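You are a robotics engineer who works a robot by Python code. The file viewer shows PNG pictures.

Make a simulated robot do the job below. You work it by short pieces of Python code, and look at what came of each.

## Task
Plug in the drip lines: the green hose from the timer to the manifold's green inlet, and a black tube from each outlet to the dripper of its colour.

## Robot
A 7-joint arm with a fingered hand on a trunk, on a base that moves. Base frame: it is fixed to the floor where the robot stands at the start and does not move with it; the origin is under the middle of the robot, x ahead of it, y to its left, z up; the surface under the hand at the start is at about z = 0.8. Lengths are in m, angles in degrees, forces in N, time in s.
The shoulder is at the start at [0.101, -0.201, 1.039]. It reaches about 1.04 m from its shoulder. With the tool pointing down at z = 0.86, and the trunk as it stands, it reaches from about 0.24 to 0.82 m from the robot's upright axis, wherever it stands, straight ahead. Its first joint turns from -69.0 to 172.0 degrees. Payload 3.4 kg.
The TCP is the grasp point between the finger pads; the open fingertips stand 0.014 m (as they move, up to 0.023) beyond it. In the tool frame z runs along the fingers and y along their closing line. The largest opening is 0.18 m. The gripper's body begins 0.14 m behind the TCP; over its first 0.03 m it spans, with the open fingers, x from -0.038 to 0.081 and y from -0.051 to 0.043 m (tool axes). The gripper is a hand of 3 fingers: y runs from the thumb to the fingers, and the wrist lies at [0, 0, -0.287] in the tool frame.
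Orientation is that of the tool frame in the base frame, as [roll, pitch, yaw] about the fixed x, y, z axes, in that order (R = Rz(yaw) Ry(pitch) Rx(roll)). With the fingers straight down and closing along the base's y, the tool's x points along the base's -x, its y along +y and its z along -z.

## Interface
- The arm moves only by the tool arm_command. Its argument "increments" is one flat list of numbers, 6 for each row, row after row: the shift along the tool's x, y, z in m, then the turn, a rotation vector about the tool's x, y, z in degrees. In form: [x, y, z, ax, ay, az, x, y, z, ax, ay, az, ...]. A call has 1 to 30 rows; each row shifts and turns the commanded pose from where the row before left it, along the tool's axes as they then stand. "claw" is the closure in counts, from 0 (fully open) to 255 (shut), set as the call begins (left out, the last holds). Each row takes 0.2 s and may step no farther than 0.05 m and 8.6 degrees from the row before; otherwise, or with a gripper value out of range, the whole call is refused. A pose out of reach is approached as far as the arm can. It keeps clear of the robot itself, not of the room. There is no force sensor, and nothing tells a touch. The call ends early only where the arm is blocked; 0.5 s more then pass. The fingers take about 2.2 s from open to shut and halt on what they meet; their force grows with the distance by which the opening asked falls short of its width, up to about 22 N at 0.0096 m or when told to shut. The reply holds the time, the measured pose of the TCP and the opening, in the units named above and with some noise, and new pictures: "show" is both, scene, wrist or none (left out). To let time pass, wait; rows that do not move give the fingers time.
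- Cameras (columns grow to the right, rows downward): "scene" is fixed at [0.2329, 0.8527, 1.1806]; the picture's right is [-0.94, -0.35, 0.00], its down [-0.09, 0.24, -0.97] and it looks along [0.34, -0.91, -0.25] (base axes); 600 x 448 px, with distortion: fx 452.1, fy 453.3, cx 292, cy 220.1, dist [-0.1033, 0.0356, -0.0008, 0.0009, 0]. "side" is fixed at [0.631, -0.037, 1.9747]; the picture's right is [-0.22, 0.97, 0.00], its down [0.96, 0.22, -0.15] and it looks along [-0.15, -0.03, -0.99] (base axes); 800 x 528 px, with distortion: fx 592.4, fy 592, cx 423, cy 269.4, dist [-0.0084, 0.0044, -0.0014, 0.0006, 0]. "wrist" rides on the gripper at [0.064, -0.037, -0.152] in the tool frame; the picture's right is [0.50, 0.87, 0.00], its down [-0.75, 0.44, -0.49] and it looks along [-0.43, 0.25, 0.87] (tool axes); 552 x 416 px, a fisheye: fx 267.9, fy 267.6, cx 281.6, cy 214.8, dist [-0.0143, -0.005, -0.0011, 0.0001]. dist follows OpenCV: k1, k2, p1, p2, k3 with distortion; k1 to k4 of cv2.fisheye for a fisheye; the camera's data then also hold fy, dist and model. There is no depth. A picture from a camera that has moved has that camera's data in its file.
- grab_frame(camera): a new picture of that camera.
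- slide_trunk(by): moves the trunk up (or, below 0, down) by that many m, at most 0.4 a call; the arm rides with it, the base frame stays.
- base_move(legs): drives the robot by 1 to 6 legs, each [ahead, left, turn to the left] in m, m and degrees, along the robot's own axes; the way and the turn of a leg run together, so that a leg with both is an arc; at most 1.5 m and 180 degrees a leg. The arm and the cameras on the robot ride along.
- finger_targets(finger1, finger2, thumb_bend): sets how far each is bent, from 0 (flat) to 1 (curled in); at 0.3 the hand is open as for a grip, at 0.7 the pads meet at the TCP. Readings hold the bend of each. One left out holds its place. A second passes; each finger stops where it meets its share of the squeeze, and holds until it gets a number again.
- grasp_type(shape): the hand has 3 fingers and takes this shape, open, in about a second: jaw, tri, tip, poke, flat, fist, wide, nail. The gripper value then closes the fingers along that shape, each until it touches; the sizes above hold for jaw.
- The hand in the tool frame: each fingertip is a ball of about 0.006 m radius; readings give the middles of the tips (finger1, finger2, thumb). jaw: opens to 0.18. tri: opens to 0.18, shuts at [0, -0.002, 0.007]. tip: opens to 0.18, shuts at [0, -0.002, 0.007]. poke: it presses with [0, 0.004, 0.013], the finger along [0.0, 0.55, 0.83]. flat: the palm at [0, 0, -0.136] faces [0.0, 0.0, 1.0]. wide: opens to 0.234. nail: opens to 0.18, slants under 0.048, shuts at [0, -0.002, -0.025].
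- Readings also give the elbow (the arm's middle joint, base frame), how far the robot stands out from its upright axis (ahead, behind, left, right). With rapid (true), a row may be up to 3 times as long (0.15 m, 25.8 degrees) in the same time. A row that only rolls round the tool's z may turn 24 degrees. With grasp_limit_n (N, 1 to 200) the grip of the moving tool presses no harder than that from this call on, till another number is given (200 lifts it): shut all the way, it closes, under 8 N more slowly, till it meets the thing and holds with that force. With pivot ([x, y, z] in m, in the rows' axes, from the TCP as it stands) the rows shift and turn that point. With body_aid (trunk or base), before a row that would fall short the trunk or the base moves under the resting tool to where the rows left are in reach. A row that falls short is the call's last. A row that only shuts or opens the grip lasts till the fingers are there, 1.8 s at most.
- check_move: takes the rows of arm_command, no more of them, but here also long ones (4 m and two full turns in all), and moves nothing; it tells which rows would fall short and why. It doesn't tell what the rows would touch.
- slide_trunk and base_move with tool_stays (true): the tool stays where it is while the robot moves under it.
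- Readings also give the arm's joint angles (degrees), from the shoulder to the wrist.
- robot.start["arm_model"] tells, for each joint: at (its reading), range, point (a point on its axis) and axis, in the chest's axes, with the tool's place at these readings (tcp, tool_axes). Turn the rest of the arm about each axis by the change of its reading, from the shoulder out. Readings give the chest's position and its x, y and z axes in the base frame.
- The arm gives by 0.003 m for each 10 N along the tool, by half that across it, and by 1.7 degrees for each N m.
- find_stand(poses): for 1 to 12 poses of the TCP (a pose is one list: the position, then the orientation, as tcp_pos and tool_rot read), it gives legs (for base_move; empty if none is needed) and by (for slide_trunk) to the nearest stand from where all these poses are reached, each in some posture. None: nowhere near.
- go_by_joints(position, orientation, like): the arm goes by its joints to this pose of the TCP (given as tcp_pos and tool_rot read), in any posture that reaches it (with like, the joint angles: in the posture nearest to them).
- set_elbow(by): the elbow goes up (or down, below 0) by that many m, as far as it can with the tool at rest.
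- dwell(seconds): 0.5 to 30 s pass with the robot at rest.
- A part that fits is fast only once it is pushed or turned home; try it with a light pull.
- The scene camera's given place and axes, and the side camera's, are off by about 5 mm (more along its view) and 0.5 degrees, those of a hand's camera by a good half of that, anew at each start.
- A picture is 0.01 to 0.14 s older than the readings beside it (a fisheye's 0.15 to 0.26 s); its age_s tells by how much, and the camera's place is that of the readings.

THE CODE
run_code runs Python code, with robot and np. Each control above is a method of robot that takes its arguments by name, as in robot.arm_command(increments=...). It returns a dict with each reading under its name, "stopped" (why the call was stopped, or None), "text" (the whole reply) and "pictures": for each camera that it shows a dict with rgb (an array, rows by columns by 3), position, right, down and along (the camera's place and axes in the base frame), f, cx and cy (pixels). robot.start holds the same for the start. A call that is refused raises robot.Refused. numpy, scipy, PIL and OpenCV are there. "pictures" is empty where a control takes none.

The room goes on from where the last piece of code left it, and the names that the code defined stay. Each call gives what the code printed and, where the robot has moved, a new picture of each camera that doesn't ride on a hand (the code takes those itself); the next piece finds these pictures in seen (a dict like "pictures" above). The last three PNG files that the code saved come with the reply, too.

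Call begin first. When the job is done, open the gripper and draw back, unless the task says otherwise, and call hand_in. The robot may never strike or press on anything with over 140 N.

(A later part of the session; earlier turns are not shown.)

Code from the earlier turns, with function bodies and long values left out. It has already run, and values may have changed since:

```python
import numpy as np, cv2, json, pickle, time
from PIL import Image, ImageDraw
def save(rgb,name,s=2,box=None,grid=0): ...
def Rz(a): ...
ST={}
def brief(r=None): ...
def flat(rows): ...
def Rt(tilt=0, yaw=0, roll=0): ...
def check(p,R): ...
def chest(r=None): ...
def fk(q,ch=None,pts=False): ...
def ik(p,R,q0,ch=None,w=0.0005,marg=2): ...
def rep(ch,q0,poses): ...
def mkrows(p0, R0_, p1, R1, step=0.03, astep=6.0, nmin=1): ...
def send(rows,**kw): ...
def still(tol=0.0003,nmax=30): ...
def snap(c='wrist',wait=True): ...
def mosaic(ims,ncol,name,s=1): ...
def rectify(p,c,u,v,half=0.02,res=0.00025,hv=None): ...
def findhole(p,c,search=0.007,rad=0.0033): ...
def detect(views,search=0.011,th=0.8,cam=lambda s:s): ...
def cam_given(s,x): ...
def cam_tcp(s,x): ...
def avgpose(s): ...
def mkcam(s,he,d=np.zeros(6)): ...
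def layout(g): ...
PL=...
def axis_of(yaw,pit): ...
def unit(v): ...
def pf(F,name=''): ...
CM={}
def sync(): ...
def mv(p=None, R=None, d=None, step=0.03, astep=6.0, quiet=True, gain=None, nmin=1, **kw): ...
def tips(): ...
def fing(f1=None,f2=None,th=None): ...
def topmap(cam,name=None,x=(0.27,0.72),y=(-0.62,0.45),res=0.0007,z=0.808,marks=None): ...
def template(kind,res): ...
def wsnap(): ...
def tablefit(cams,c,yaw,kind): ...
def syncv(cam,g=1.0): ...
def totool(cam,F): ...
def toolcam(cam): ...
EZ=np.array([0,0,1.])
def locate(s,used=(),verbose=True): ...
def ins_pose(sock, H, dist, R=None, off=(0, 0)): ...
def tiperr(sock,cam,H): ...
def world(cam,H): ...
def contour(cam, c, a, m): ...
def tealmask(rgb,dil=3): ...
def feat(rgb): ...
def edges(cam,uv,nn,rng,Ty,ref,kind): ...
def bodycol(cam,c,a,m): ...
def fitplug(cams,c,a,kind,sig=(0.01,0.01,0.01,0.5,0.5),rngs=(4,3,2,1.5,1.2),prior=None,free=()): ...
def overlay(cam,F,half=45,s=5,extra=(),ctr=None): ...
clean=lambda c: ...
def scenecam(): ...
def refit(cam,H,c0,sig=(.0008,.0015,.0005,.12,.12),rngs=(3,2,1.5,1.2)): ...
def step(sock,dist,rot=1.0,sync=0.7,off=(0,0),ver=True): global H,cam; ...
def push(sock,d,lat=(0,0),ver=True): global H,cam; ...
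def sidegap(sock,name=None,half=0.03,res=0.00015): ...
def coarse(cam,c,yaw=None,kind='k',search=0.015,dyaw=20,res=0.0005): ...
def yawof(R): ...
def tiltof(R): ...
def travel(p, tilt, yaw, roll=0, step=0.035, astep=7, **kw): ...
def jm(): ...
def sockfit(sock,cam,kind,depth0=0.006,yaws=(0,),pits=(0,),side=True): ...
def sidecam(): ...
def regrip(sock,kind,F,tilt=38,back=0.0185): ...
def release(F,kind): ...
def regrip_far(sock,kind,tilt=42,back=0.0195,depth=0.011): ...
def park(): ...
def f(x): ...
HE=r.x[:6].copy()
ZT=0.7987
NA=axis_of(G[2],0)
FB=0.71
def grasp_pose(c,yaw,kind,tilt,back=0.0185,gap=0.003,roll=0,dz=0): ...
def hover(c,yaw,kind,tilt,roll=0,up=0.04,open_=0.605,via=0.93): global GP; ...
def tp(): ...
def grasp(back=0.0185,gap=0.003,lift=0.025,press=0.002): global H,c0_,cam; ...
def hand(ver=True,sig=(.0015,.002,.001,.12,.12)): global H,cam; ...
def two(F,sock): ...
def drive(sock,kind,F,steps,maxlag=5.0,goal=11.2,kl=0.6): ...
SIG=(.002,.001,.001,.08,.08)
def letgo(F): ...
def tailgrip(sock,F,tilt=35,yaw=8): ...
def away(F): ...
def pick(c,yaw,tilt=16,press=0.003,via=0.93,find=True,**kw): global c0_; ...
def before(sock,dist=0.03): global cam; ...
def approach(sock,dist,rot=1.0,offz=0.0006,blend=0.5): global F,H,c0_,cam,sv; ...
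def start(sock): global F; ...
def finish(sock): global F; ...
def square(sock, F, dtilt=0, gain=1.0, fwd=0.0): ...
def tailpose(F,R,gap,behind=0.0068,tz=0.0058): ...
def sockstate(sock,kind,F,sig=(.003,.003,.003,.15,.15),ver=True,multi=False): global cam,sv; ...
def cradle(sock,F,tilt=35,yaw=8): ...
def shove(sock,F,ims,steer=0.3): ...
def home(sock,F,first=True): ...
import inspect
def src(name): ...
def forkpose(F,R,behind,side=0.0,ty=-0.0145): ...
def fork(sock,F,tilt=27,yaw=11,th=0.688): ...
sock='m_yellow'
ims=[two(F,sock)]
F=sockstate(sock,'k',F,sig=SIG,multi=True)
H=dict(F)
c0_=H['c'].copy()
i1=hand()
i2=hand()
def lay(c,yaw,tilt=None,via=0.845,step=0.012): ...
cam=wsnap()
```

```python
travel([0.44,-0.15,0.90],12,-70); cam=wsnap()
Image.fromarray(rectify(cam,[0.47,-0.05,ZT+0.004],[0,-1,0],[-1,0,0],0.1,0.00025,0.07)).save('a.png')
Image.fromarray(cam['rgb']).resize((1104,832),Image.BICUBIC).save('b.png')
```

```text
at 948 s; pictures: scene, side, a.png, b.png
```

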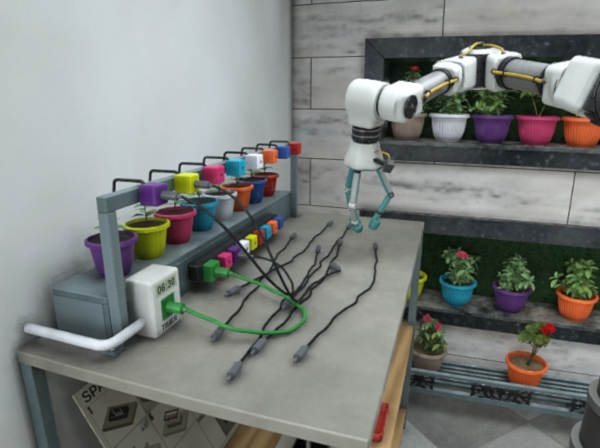

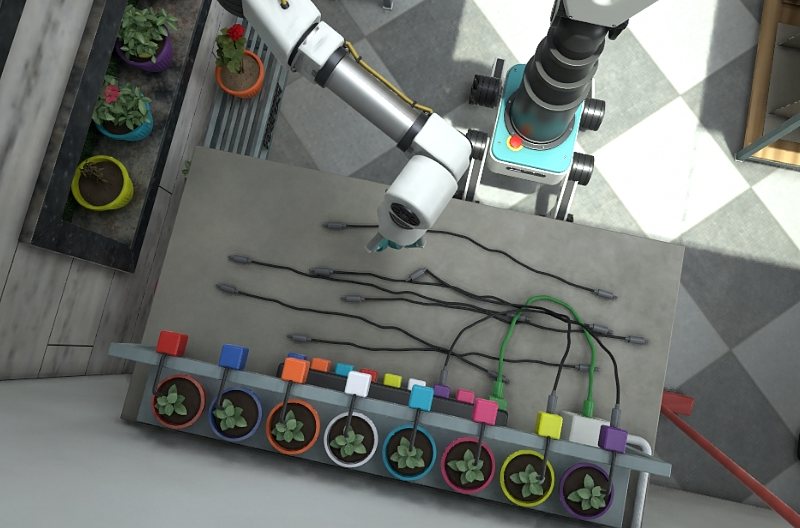

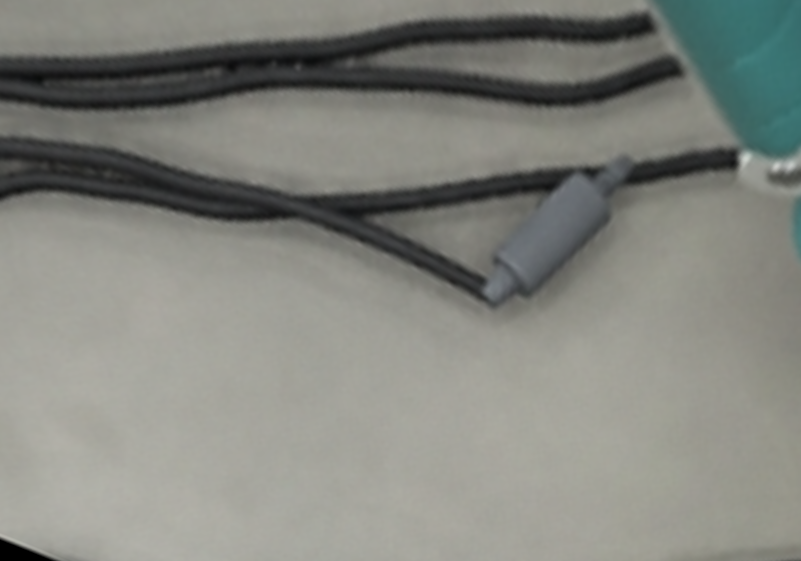

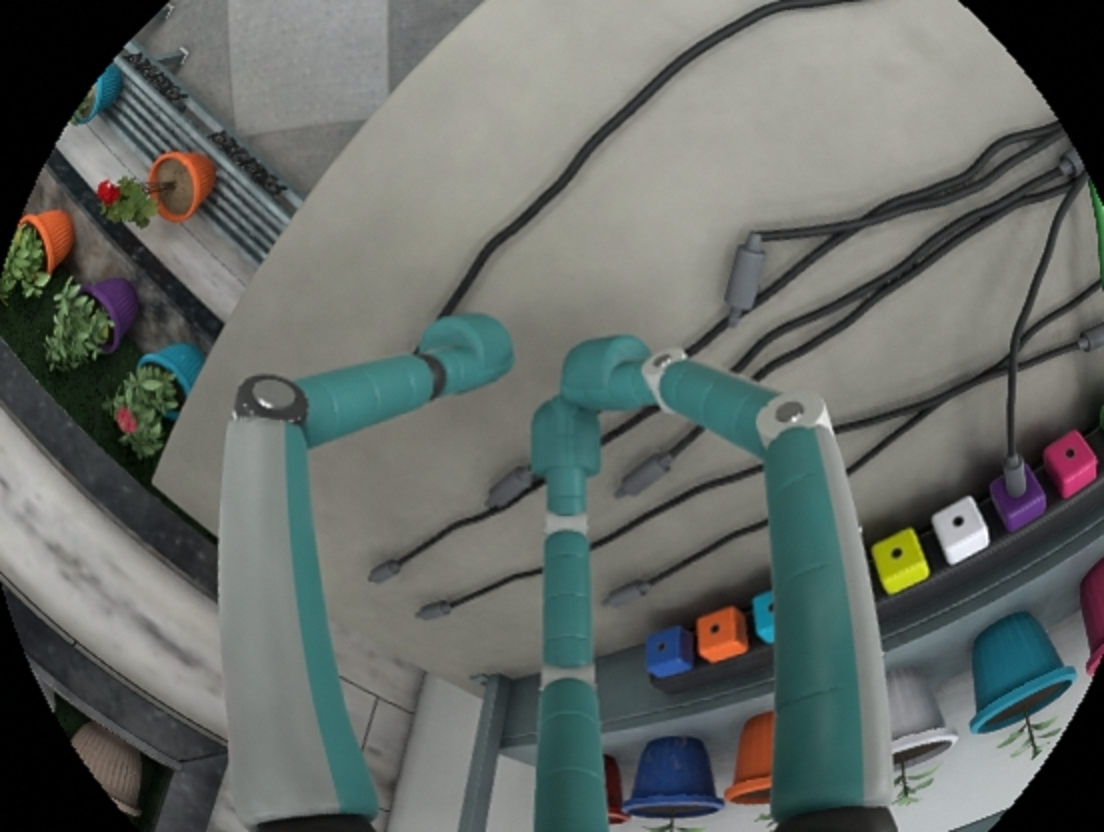

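```python
sc,c,yw=coarse(clean(cam),[0.4815,-0.088],-44,'k',search=0.008,dyaw=14); print(sc,c,yw)
cam_,F_=hover(c[:2],yw,'k',16,via=0.88,open_=0.61); ims=[overlay(cam_,F_,50,4)]
p,R=grasp_pose(F_['c'],F_['yaw'],'k',16,dz=0.003)
mv(p+[0,0,0.012],R,step=0.01,gain=0); mv(p,R,step=0.004,gain=0); c2=clean(wsnap()); print('lag',((c2['tp2']-CM['p'])*1000).round(1))
mv(d=R@[0,-0.003,0],nmin=2,gain=0); fing(th=0.635)
mv(d=[-0.018,-0.006,0],step=0.005,gain=0); mv(d=[-0.018,-0.006,-0.002],step=0.005,gain=0)
cam=clean(wsnap()); sc,c,yw=coarse(cam,F_['c'][:2]+[-0.037,-0.013],F_['yaw'],'k',search=0.012,dyaw=24); F2=tablefit([cam],c,yw,'k'); pf(F2,'slid'); print(totool(cam,F2),tp())
ims.append(overlay(cam,F2,50,4)); mosaic(ims,2,'a.png'); Image.fromarray(cam['rgb']).save('b.png')
```

```text
0.09975335747003555 [ 0.48   -0.0875  0.8055] -46.0
hover c [ 0.4786 -0.088   0.8056] yaw -45.1 pit 0.6 sd [0.15 0.12 0.2 ] [0.3 0.5] inl 38
score 0.092 shift [-1.4 -0.5  0.1] J (array([ 110.3,   44.1, -117.3,  123. ,   76.3,  -79.3,   36. ]), np.float64(21.0)) elbow [0.255, -0.3198, 1.2389]
lag [-0.4  1.1 -0.8]
slid c [ 0.4483 -0.1006  0.8055] yaw -31.9 pit 0.4 sd [0.2  0.15 0.2 ] [0.5 0.4] inl 17
(array([-0.0083, -0.0075,  0.0134]), array([-0.9383,  0.2221,  0.265 ])) [5.1, 1.7, 6.3, -4.8, 3.0, 5.8, -0.4, -21.1, 7.4]
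at 961 s; pictures: scene, side, a.png, b.png
```

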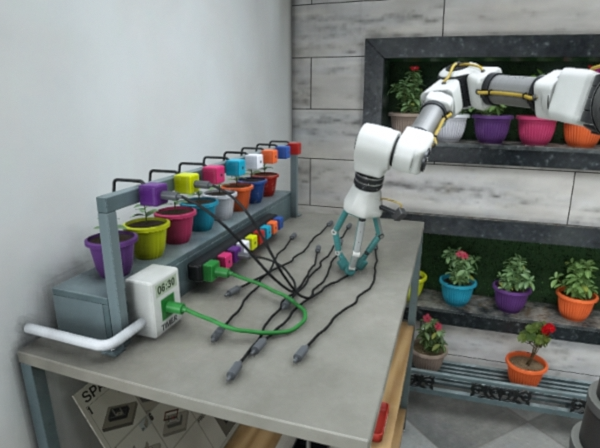

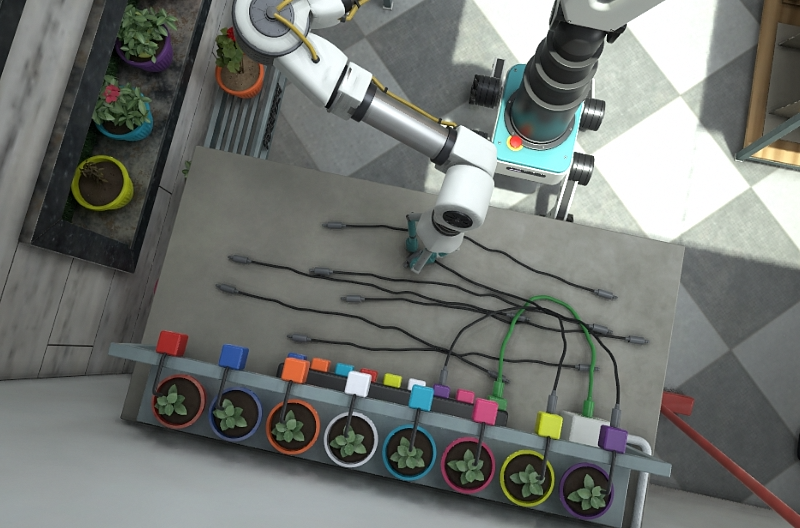

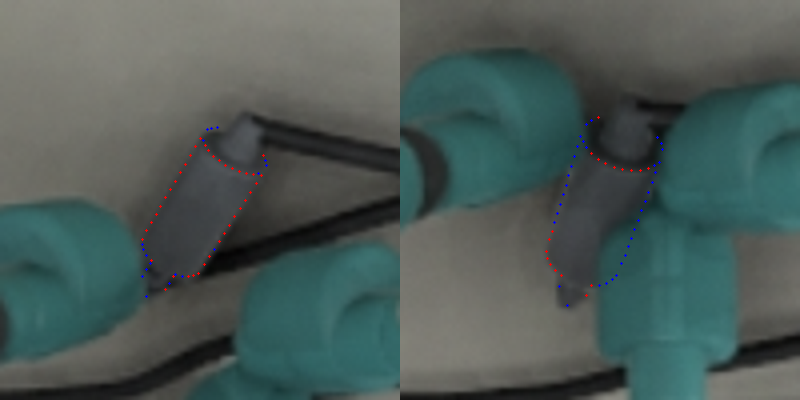

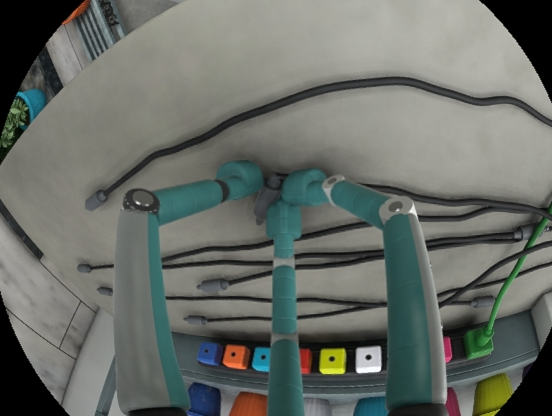

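```python
mv(d=F2['a']*0.004+[0,0,0.0005],nmin=2,gain=0); fing(th=FB); print(tp())
tail=F2['c']-F2['a']*0.0217; p0=CM['p'].copy(); R0_=CM['R'].copy(); ims=[]
for k,a in enumerate([-20,-40,-60,-80]):
    mv(tail+Rz(a)@(p0-tail)+np.array([0.003,-0.003,0])*(k+1),Rz(a)@R0_,step=0.004,astep=5,gain=0)
    cam=wsnap(); ims.append(np.array(Image.fromarray(cam['rgb']).crop((200,110,380,270)).resize((450,400),Image.BICUBIC))); print(tp(),jm())
mosaic(ims,4,'a.png')
```

```text
[5.8, 3.1, 6.0, -3.5, 0.9, 6.6, -0.5, -19.3, 11.3]
[5.6, 2.3, 6.3, -3.5, 0.9, 6.6, -0.5, -19.3, 11.3] (array([ 105.5,   45.7, -118.6,  124.2,   74.4,  -81.8,   55.2]), np.float64(19.799999999999997))
[5.6, 2.3, 6.3, -3.7, 1.1, 6.0, -0.5, -19.3, 11.3] (array([ 106.4,   44. , -117.4,  120. ,   81.3,  -84.4,   70.6]), np.float64(24.0))
[5.6, 2.3, 6.3, -4.5, 1.9, 6.3, -0.5, -19.3, 11.3] (array([ 105.1,   43.4, -114.9,  114.9,   87.7,  -86.9,   85.2]), np.float64(28.099999999999994))
[5.6, 2.3, 6.3, -3.9, 0.9, 5.8, -0.5, -19.3, 11.3] (array([ 104.3,   43.3, -113.8,  110.7,   93. ,  -87.5,  100. ]), np.float64(27.5))
at 973 s; pictures: scene, side, a.png
```

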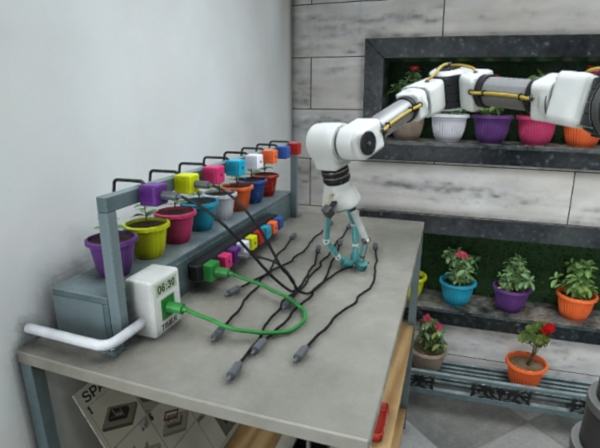

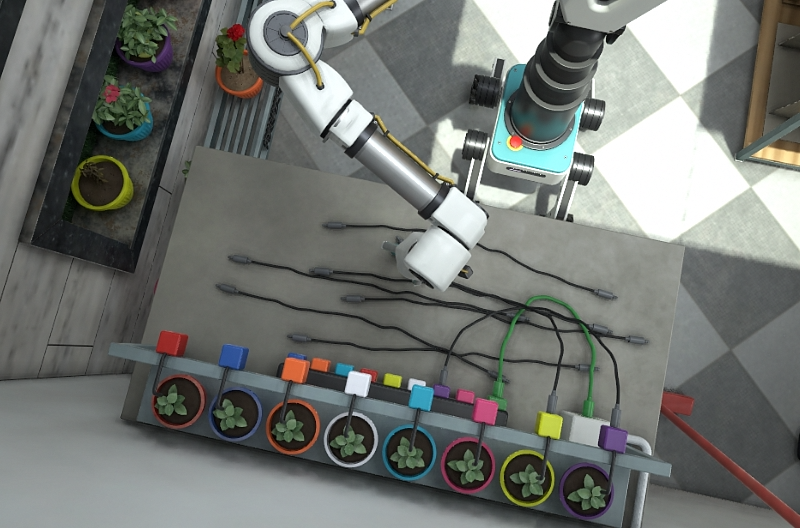

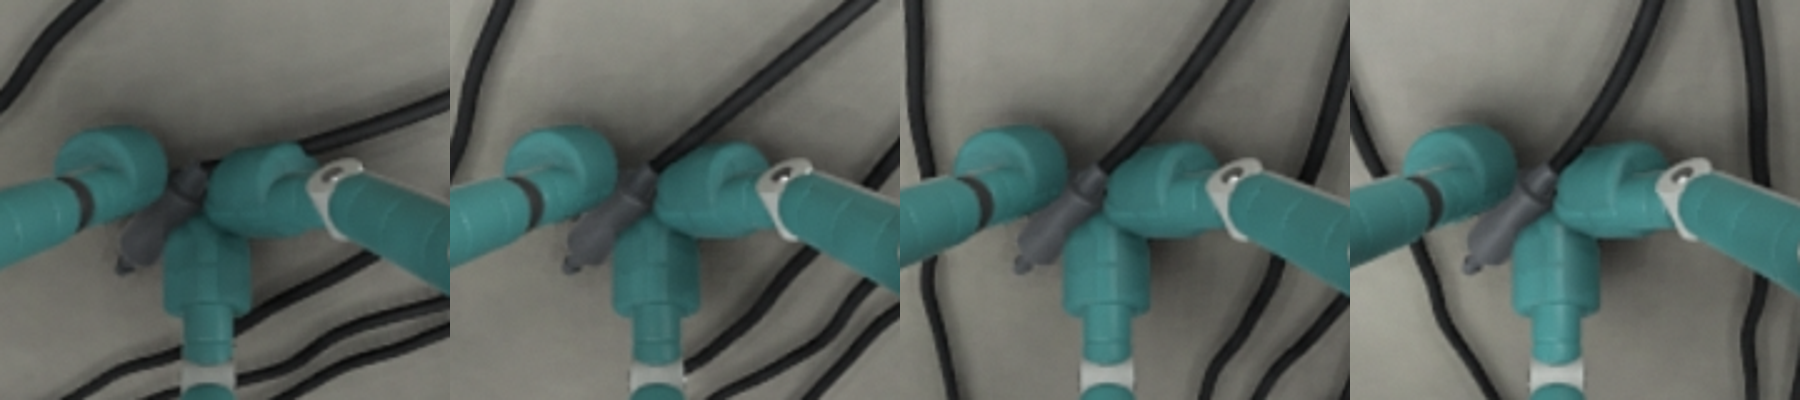

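```python
fing(th=0.605); mv(d=CM['R']@[0,0.003,0],nmin=2,gain=0); 
c_=CM['p']+CM['R']@[-0.007,-0.012,0.013]
mv(d=[0,0,0.04],step=0.012,gain=0); cam=clean(wsnap())
sc,c,yw=coarse(cam,c_[:2],-115,'k',search=0.02,dyaw=40); print(sc,c,yw); F2=tablefit([cam],c,yw,'k'); pf(F2,'lies')
save(overlay(cam,F2,80,4),'a.png')
```

```text
0.10403187572956085 [ 0.4292 -0.1293  0.8055] -113.0
lies c [ 0.4307 -0.1269  0.8055] yaw -114.6 pit 0.7 sd [0.09 0.17 0.2 ] [0.3 0.4] inl 40
at 978 s; pictures: scene, side, a.png
```

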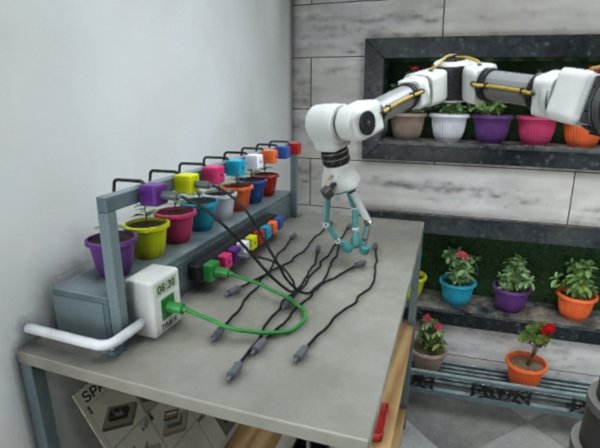

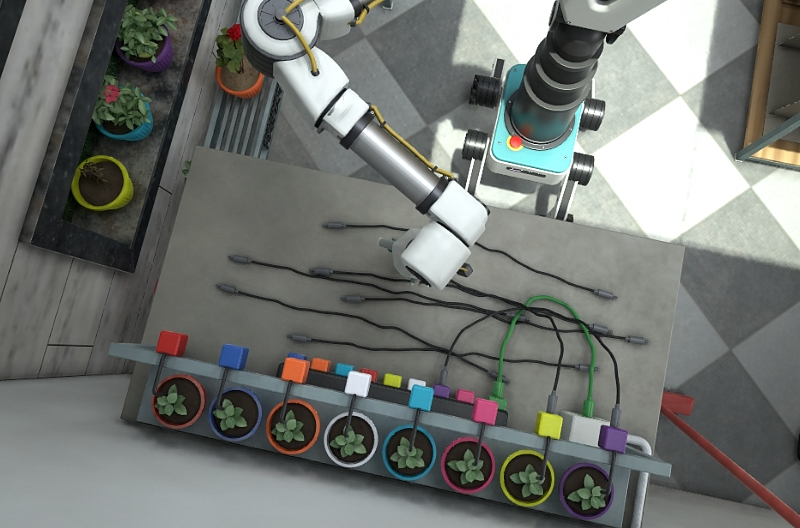

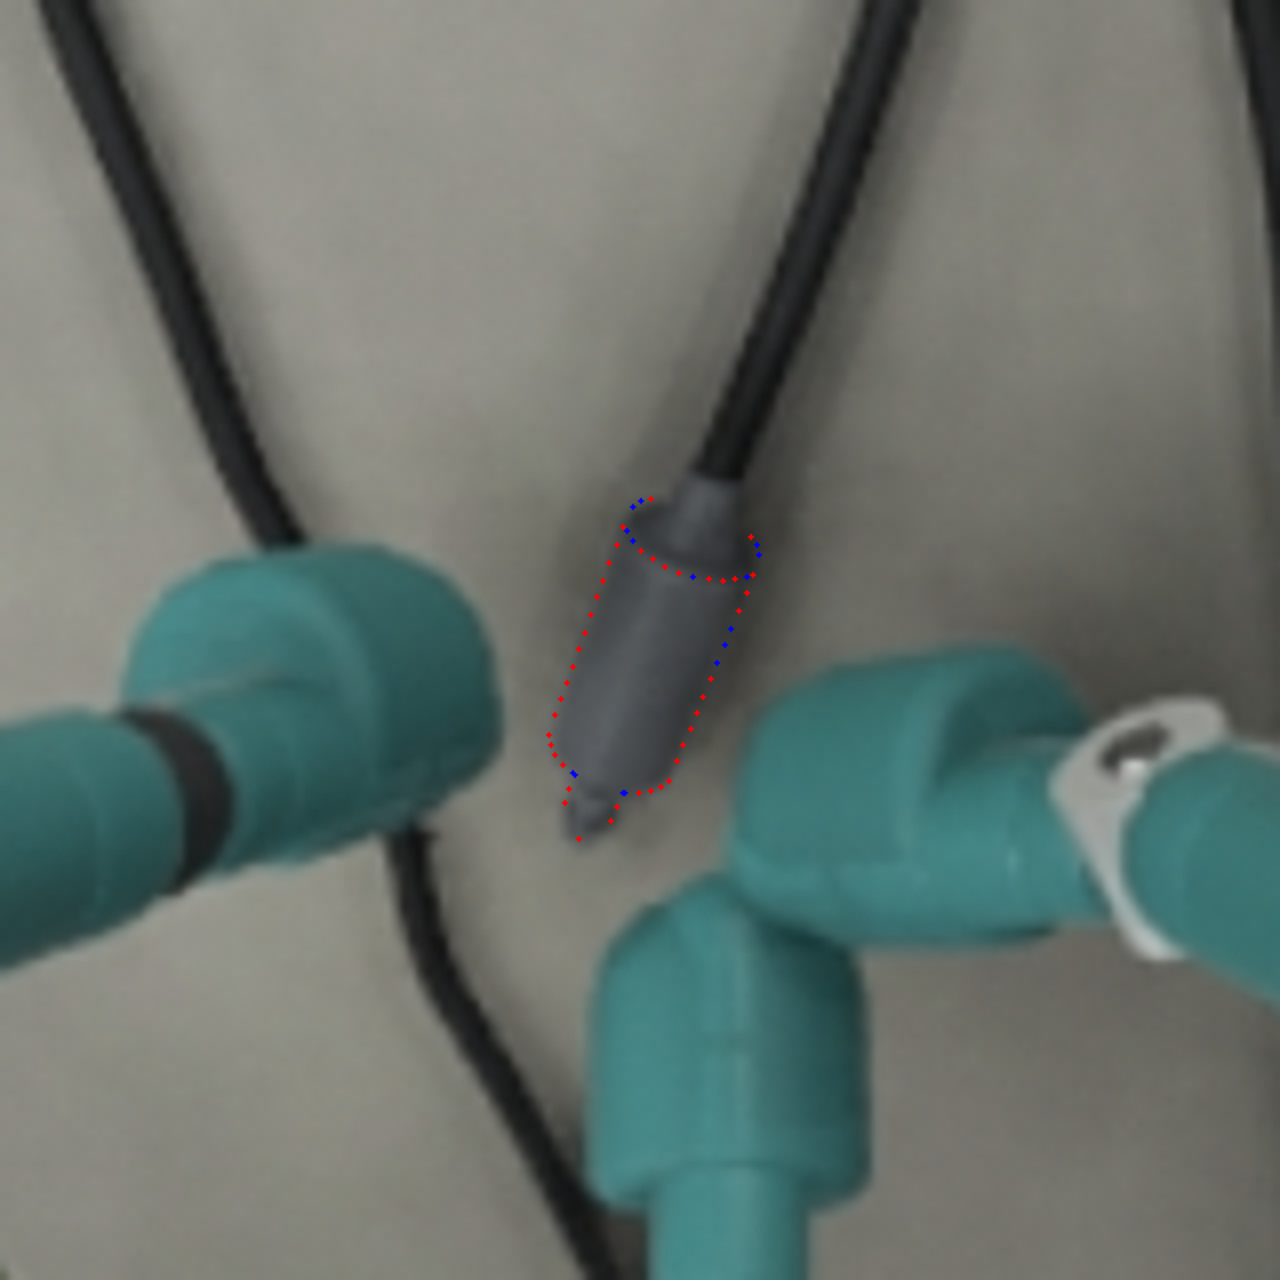

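```python
pick(F2['c'][:2],F2['yaw'],tilt=15,via=0.86,find=False,open_=0.605)
```

```text
hover c [ 0.4309 -0.1264  0.8055] yaw -114.7 pit 0.6 sd [0.07 0.16 0.2 ] [0.3 0.4] inl 43
score 0.103 shift [ 0.2  0.5 -0. ] J (array([ 107.5,   46. , -112.4,  114.6,   92.5,  -89.6,   91. ]), np.float64(25.400000000000006)) elbow [0.2466, -0.3268, 1.2308]
down lag [0.1 0.4 0.2]
in tool [ -6.1 -11.1  13. ] [-0.972 -0.013  0.236] inl 28 tips [6.9, 2.9, 7.0, -4.8, 1.5, 5.4, 0.0, -28.4, 7.1]
press lag [0.1 0.9 1.6] [3.6, 2.9, 6.3, -4.8, 1.5, 5.4, 0.0, -28.4, 7.1]
closed c [-0.0066 -0.0106  0.012 ] yaw -179.6 pit 13.0 sd [0.46 0.16 0.9 ] [0.4 0.6] inl 25
lag [-0.2  1.4  3.7] tips [3.6, 2.9, 6.3, -4.8, 1.5, 5.4, 0.5, -24.5, 9.2]
lifted c [-0.0068 -0.0113  0.0118] yaw -175.9 pit 3.3 sd [0.44 0.2  0.89] [0.5 0.7] inl 19
tips [5.5, 2.9, 7.5, -3.5, 2.2, 4.9, 0.5, -20.5, 10.7] [0.7, 0.71, 0.67]
span 23.1
at 991 s; pictures: scene, side, a.png
```

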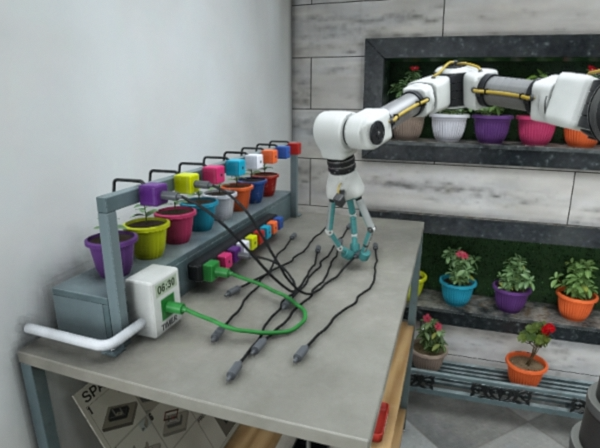

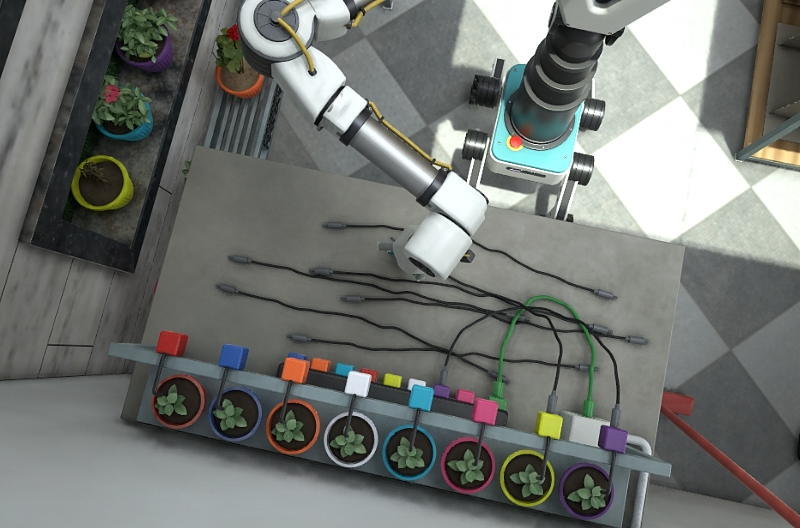

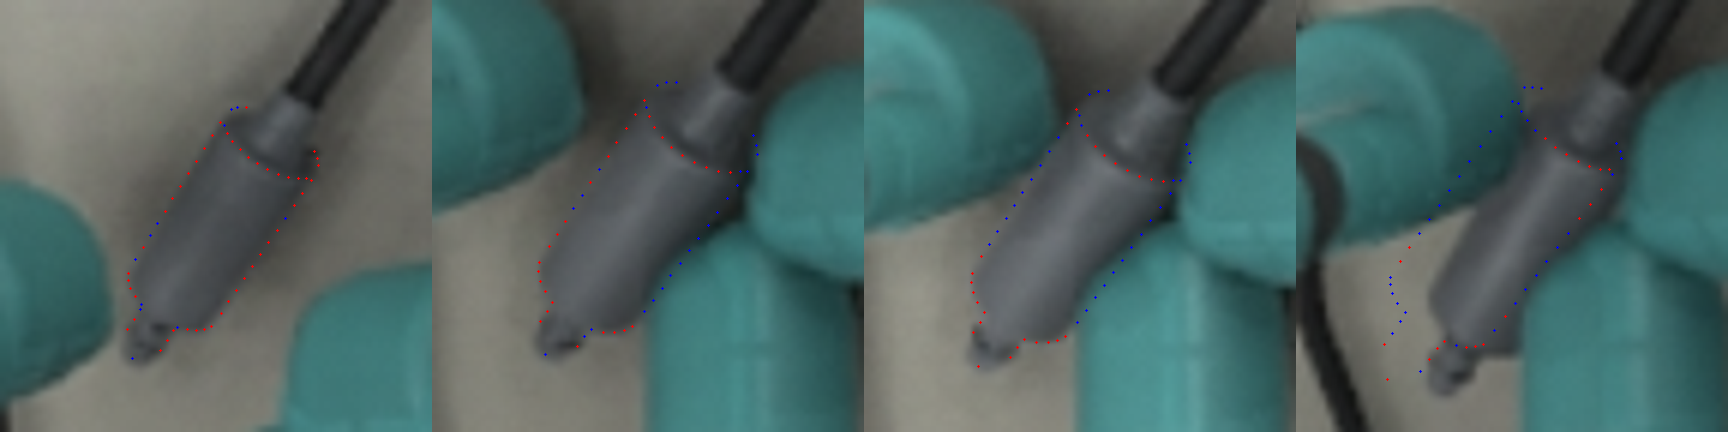

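```python
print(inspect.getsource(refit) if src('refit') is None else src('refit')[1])
def hand2(ver=True):
    global cam,H,c0_
    cam=wsnap(); best=None
    for dy in (-0.002,0,0.002):
        for pit in (H['pit']-6,H['pit'],H['pit']+7,13):
            G=dict(H); G['c']=c0_+[0,dy,0]; G['a']=np.array([-np.cos(np.radians(pit)),0,np.sin(np.radians(pit))])
            G=refit(cam,G,G['c'],sig=(.0015,.002,.001,.1,.1))
            if best is None or G['inl']>best['inl']: best=G
    H=best; c0_=c0_*0.5+H['c']*0.5
    if ver: print('H',(H['c']*1000).round(1),'%.1f %.1f inl %.0f'%(H['yaw']%360,H['pit'],H['inl']),tp(),'Jm %.0f'%jm()[1])
    return overlay(toolcam(cam),H,36,6,ctr=c0_)
save(hand2(),'a.png',1.5)
```

```text
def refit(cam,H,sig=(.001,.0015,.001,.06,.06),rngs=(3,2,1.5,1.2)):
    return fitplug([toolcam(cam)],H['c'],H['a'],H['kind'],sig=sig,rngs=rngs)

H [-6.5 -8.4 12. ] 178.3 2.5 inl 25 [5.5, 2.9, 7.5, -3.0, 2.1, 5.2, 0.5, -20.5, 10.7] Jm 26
at 991 s; pictures: scene, side, a.png
```

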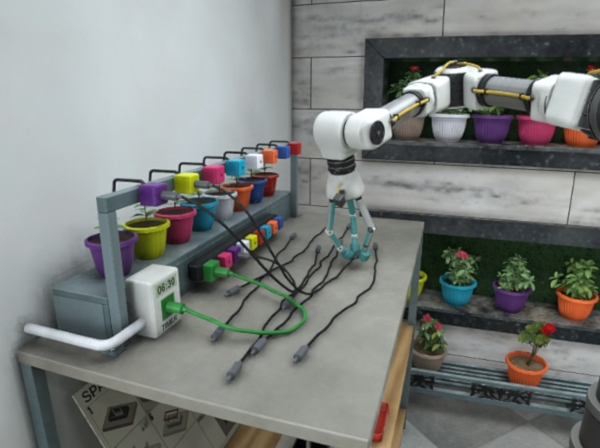

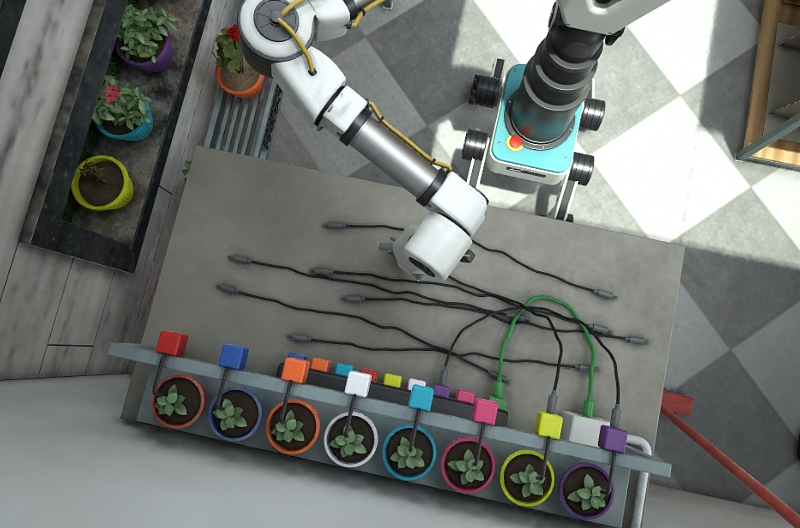

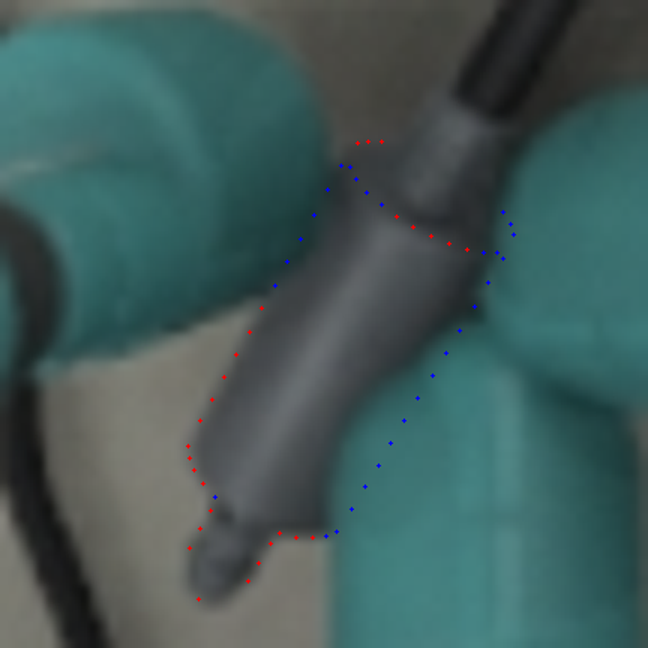

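```python
W_=world(dict(tp2=CM['p'],tR2=CM['R']),H); print(W_['c'])
mv(d=[0,0,ZT+0.0068+0.004-W_['c'][2]],step=0.006,gain=0); mv(d=[0,0,-0.0045],step=0.002,gain=0); fing(th=0.605); mv(d=CM['R']@[0,0.003,0],nmin=2,gain=0); mv(d=[0,0,0.04],step=0.012,gain=0)
cam=clean(wsnap()); sc,c,yw=coarse(cam,W_['c'][:2],-115,'k',search=0.02,dyaw=30); print(sc,c,yw)
open('lib16.py','w').write('''
def grasp(back=0.0185,gap=0.003,lift=0.025,press=0.002):
    global H,c0_,cam
    F=GP['F']; kind=GP['kind']; p,R=grasp_pose(F['c'],F['yaw'],kind,GP['tilt'],back,gap,GP['roll'])
    mv(p+[0,0,0.016],R,step=0.012,gain=0); c1=clean(wsnap()); syncv(c1,0.5)
    c1=mkcam(c1,HE,np.r_[CM['p']-c1['tp2'],0,0,0])
    F=tablefit([c1],F['c'],F['yaw'],kind); p,R=grasp_pose(F['c'],F['yaw'],kind,GP['tilt'],back,gap,GP['roll'])
    mv(p+[0,0,0.012],R,step=0.006,gain=0); mv(p+[0,0,0.0015],R,step=0.006,gain=0); c2=clean(wsnap()); print('down lag',((c2['tp2']-CM['p'])*1000).round(1))
    c2=mkcam(c2,HE,np.r_[(CM['p']-c2['tp2'])*0.5,0,0,0]); F2=tablefit([c2],F['c'],F['yaw'],kind); ct,at=totool(c2,F2)
    Ha=dict(F2); Ha['c'],Ha['a']=ct,at; print('in tool',(ct*1000).round(1),at.round(3),'inl %.0f'%F2['inl'],'tips',tp())
    dy=ct[1]-(0.0028-PL[kind]['R']-0.006)-0.0003; u=R@[0,1,0]; u[2]=0
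    mv(d=u*dy,nmin=2,gain=0); mv(d=[0,0,-0.0015-press],nmin=2,gain=0); c0_=ct-R.T@u*dy+[0,0.0008,0]+R.T@[0,0,0.0015]
    c3=wsnap(); print('press lag',((c3['tp2']-CM['p'])*1000).round(1),tp())
    fing(th=FB); c3=wsnap(); print('closed lag',((c3['tp2']-CM['p'])*1000).round(1),tp())
    mv(d=[0,0,press],nmin=2,gain=0); fing(th=FB); c3=wsnap()
    Hb=dict(Ha); Hb['c']=c0_; Hb=refit(c3,Hb,c0_,sig=(.0015,.002,.001,.12,.12)); pf(Hb,'closed'); print('lag',((c3['tp2']-CM['p'])*1000).round(1),'tips',tp())
    mv(d=[0,0,0.003],step=0.001,gain=0); mv(d=[0,0,lift-0.003],step=0.008,gain=0); H=Hb; im=hand2()
    return [overlay(toolcam(c),x,36,6,ctr=c0_) for c,x in((c2,Ha),(c3,Hb))]+[im]
''')
exec(compile(open('lib16.py').read(),'lib16.py','exec'))
pick(c[:2],yw,tilt=16,via=0.86,find=False,open_=0.605,roll=-7,press=0.002)
```

```text
[ 0.4323 -0.129   0.8304]
0.10515362024307251 [ 0.4313 -0.13    0.8055] -109.0
hover c [ 0.4331 -0.1293  0.8055] yaw -110.1 pit 0.6 sd [0.07 0.16 0.2 ] [0.3 0.4] inl 45
score 0.102 shift [1.8 0.7 0. ] J (array([ 107.3,   44.5, -110.4,  109. ,   98.5,  -93. ,   80. ]), np.float64(22.0)) elbow [0.2561, -0.3174, 1.2256]
down lag [-0.4  1.3 -0.4]
in tool [ -4.7 -10.2  14.3] [-0.966 -0.013  0.259] inl 27 tips [5.5, 2.9, 7.5, -5.3, 2.2, 8.1, -0.5, -28.3, 7.9]
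press lag [ 0.5  0.6 -1.5] [4.1, 2.6, 5.6, -6.3, 2.5, 7.7, -0.5, -28.3, 7.9]
closed lag [0.4 0.8 0.6] [6.5, 0.3, 6.3, -3.4, 1.0, 6.0, 0.3, -21.7, 10.5]
closed c [-0.0054 -0.0093  0.0127] yaw -182.8 pit 7.0 sd [0.47 0.23 0.92] [0.6 0.8] inl 15
lag [ 0.5  0.8 -0.6] tips [7.4, 2.3, 7.6, -3.0, 4.5, 7.2, -0.1, -17.9, 9.5]
H [-5.3 -9.1 13.1] 175.9 6.6 inl 15 [6.8, 2.4, 7.0, -3.0, 4.5, 7.2, 0.6, -17.8, 10.2] Jm 23
span 21.2
at 1017 s; pictures: scene, side, a.png
```

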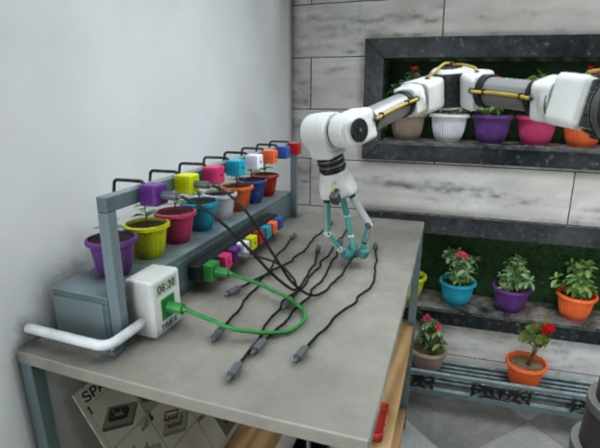

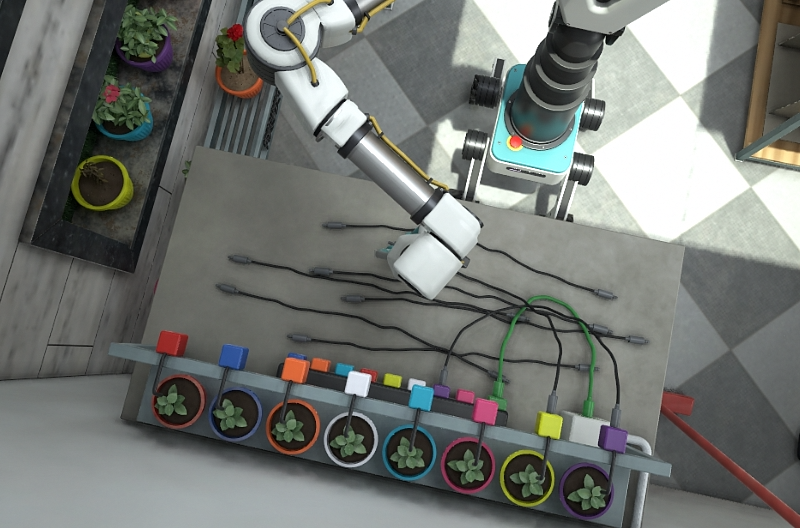

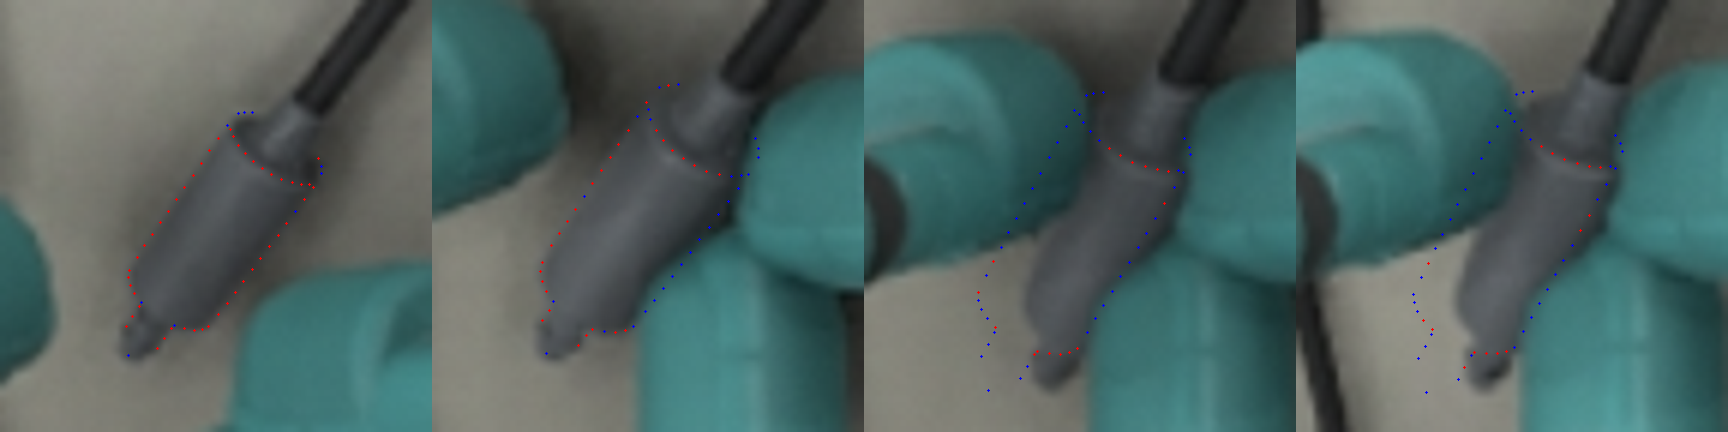

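```python
def setdown(yaw0):
    W_=world(dict(tp2=CM['p'],tR2=CM['R']),H)
    mv(d=[0,0,ZT+0.0068+0.004-W_['c'][2]],step=0.006,gain=0); mv(d=[0,0,-0.0045],step=0.002,gain=0); fing(th=0.605); mv(d=CM['R']@[0,0.003,0],nmin=2,gain=0); mv(d=[0,0,0.04],step=0.012,gain=0)
    cam=clean(wsnap()); sc,c,yw=coarse(cam,W_['c'][:2],yaw0,'k',search=0.02,dyaw=30); print('lies',sc,c,yw); return c[:2],yw
t=open('lib16.py').read()
t=t.replace("mv(d=[0,0,press],nmin=2,gain=0); fing(th=FB); c3=wsnap()\n","pass\n").replace("mv(d=[0,0,0.003],step=0.001,gain=0); mv(d=[0,0,lift-0.003],step=0.008,gain=0)","mv(d=[0,0,0.003+press],step=0.001,gain=0); mv(d=[0,0,lift-0.003],step=0.008,gain=0)")
open('lib16.py','w').write(t); exec(compile(t,'lib16.py','exec'))
c,yw=setdown(-110)
pick(c,yw,tilt=15,via=0.86,find=False,open_=0.605,roll=-7,press=0.004)
```

```text
lies 0.10320162773132324 [ 0.4311 -0.1284  0.8055] -102.0
hover c [ 0.4316 -0.1274  0.8055] yaw -102.7 pit 0.5 sd [0.06 0.16 0.2 ] [0.3 0.4] inl 39
score 0.105 shift [0.5 0.9 0. ] J (array([ 107. ,   44.8, -110.2,  110.8,   96.7,  -92.5,   75.1]), np.float64(22.5)) elbow [0.2514, -0.3211, 1.2219]
down lag [-0.1 -0.1  1.4]
in tool [ -3.4 -12.1  14.5] [-0.967 -0.005  0.256] inl 27 tips [4.7, 1.8, 5.6, -4.8, 1.1, 6.2, -0.2, -29.2, 8.0]
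press lag [0.4 0.6 1.1] [2.1, 0.6, 6.1, -7.9, 1.1, 6.7, -0.2, -29.2, 8.0]
closed lag [-1.1  0.9  2.3] [4.3, 3.9, 5.9, -5.9, 5.1, 7.0, 0.0, -18.1, 9.5]
closed c [-0.0044 -0.0084  0.0129] yaw -177.5 pit 19.5 sd [0.44 0.22 0.92] [0.6 0.5] inl 14
lag [-1.1  0.9  2.3] tips [4.3, 3.9, 5.9, -5.9, 5.1, 7.0, 0.0, -18.1, 9.5]
H [-5.9 -9.1 12.5] 180.7 8.8 inl 23 [4.0, 1.0, 7.8, -5.3, 0.8, 6.1, 0.1, -20.9, 9.8] Jm 24
span 21.8
at 1040 s; pictures: scene, side, a.png
```

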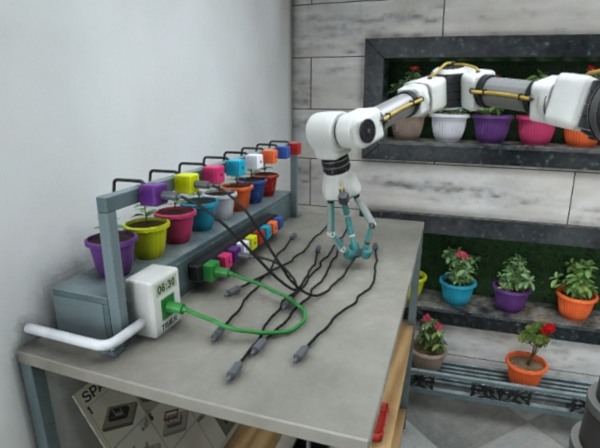

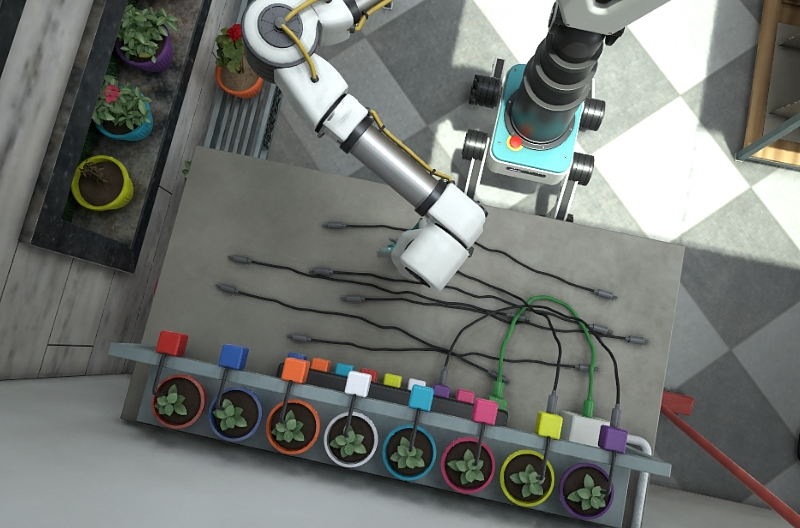

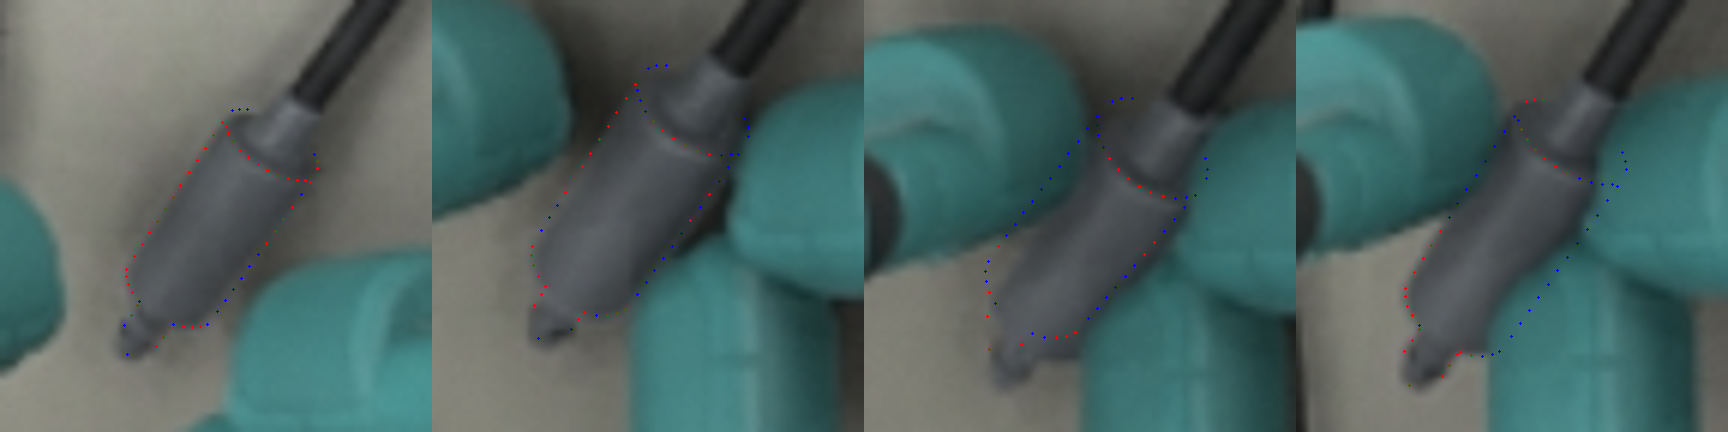

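```python
travel([0.46,-0.10,0.87],15,-70,step=0.02); i1=hand2()
travel([0.57,-0.085,0.868],15,0,step=0.02); i2=hand2()
mosaic([i1,i2],2,'a.png')
sc_=scenecam(); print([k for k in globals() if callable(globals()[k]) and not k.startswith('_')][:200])
Image.fromarray(sc_['rgb']).crop((180,130,360,290)).resize((1080,960),Image.BICUBIC).save('c.png')
```

```text
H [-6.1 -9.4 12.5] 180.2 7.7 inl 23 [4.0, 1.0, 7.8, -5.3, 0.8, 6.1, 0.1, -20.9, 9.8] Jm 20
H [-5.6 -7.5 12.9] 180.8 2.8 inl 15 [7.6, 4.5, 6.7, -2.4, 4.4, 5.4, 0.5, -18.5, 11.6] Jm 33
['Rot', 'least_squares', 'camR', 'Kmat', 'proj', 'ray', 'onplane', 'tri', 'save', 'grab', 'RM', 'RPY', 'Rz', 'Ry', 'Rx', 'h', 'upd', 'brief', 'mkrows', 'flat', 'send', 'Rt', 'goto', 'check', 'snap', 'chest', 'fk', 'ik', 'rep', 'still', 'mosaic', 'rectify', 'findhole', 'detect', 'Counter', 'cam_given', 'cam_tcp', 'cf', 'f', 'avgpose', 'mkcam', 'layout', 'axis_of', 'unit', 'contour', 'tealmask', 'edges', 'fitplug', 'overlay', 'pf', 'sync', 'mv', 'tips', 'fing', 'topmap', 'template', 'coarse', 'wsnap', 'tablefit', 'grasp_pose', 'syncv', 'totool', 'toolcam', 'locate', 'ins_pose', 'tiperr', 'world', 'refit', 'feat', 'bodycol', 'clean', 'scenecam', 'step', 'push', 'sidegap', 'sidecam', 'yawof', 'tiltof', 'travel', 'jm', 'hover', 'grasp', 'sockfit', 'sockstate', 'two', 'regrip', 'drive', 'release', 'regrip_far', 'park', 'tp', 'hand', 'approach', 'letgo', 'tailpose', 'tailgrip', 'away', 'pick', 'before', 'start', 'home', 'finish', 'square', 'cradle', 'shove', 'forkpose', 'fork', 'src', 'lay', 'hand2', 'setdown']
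at 1046 s; pictures: scene, side, a.png, c.png
```

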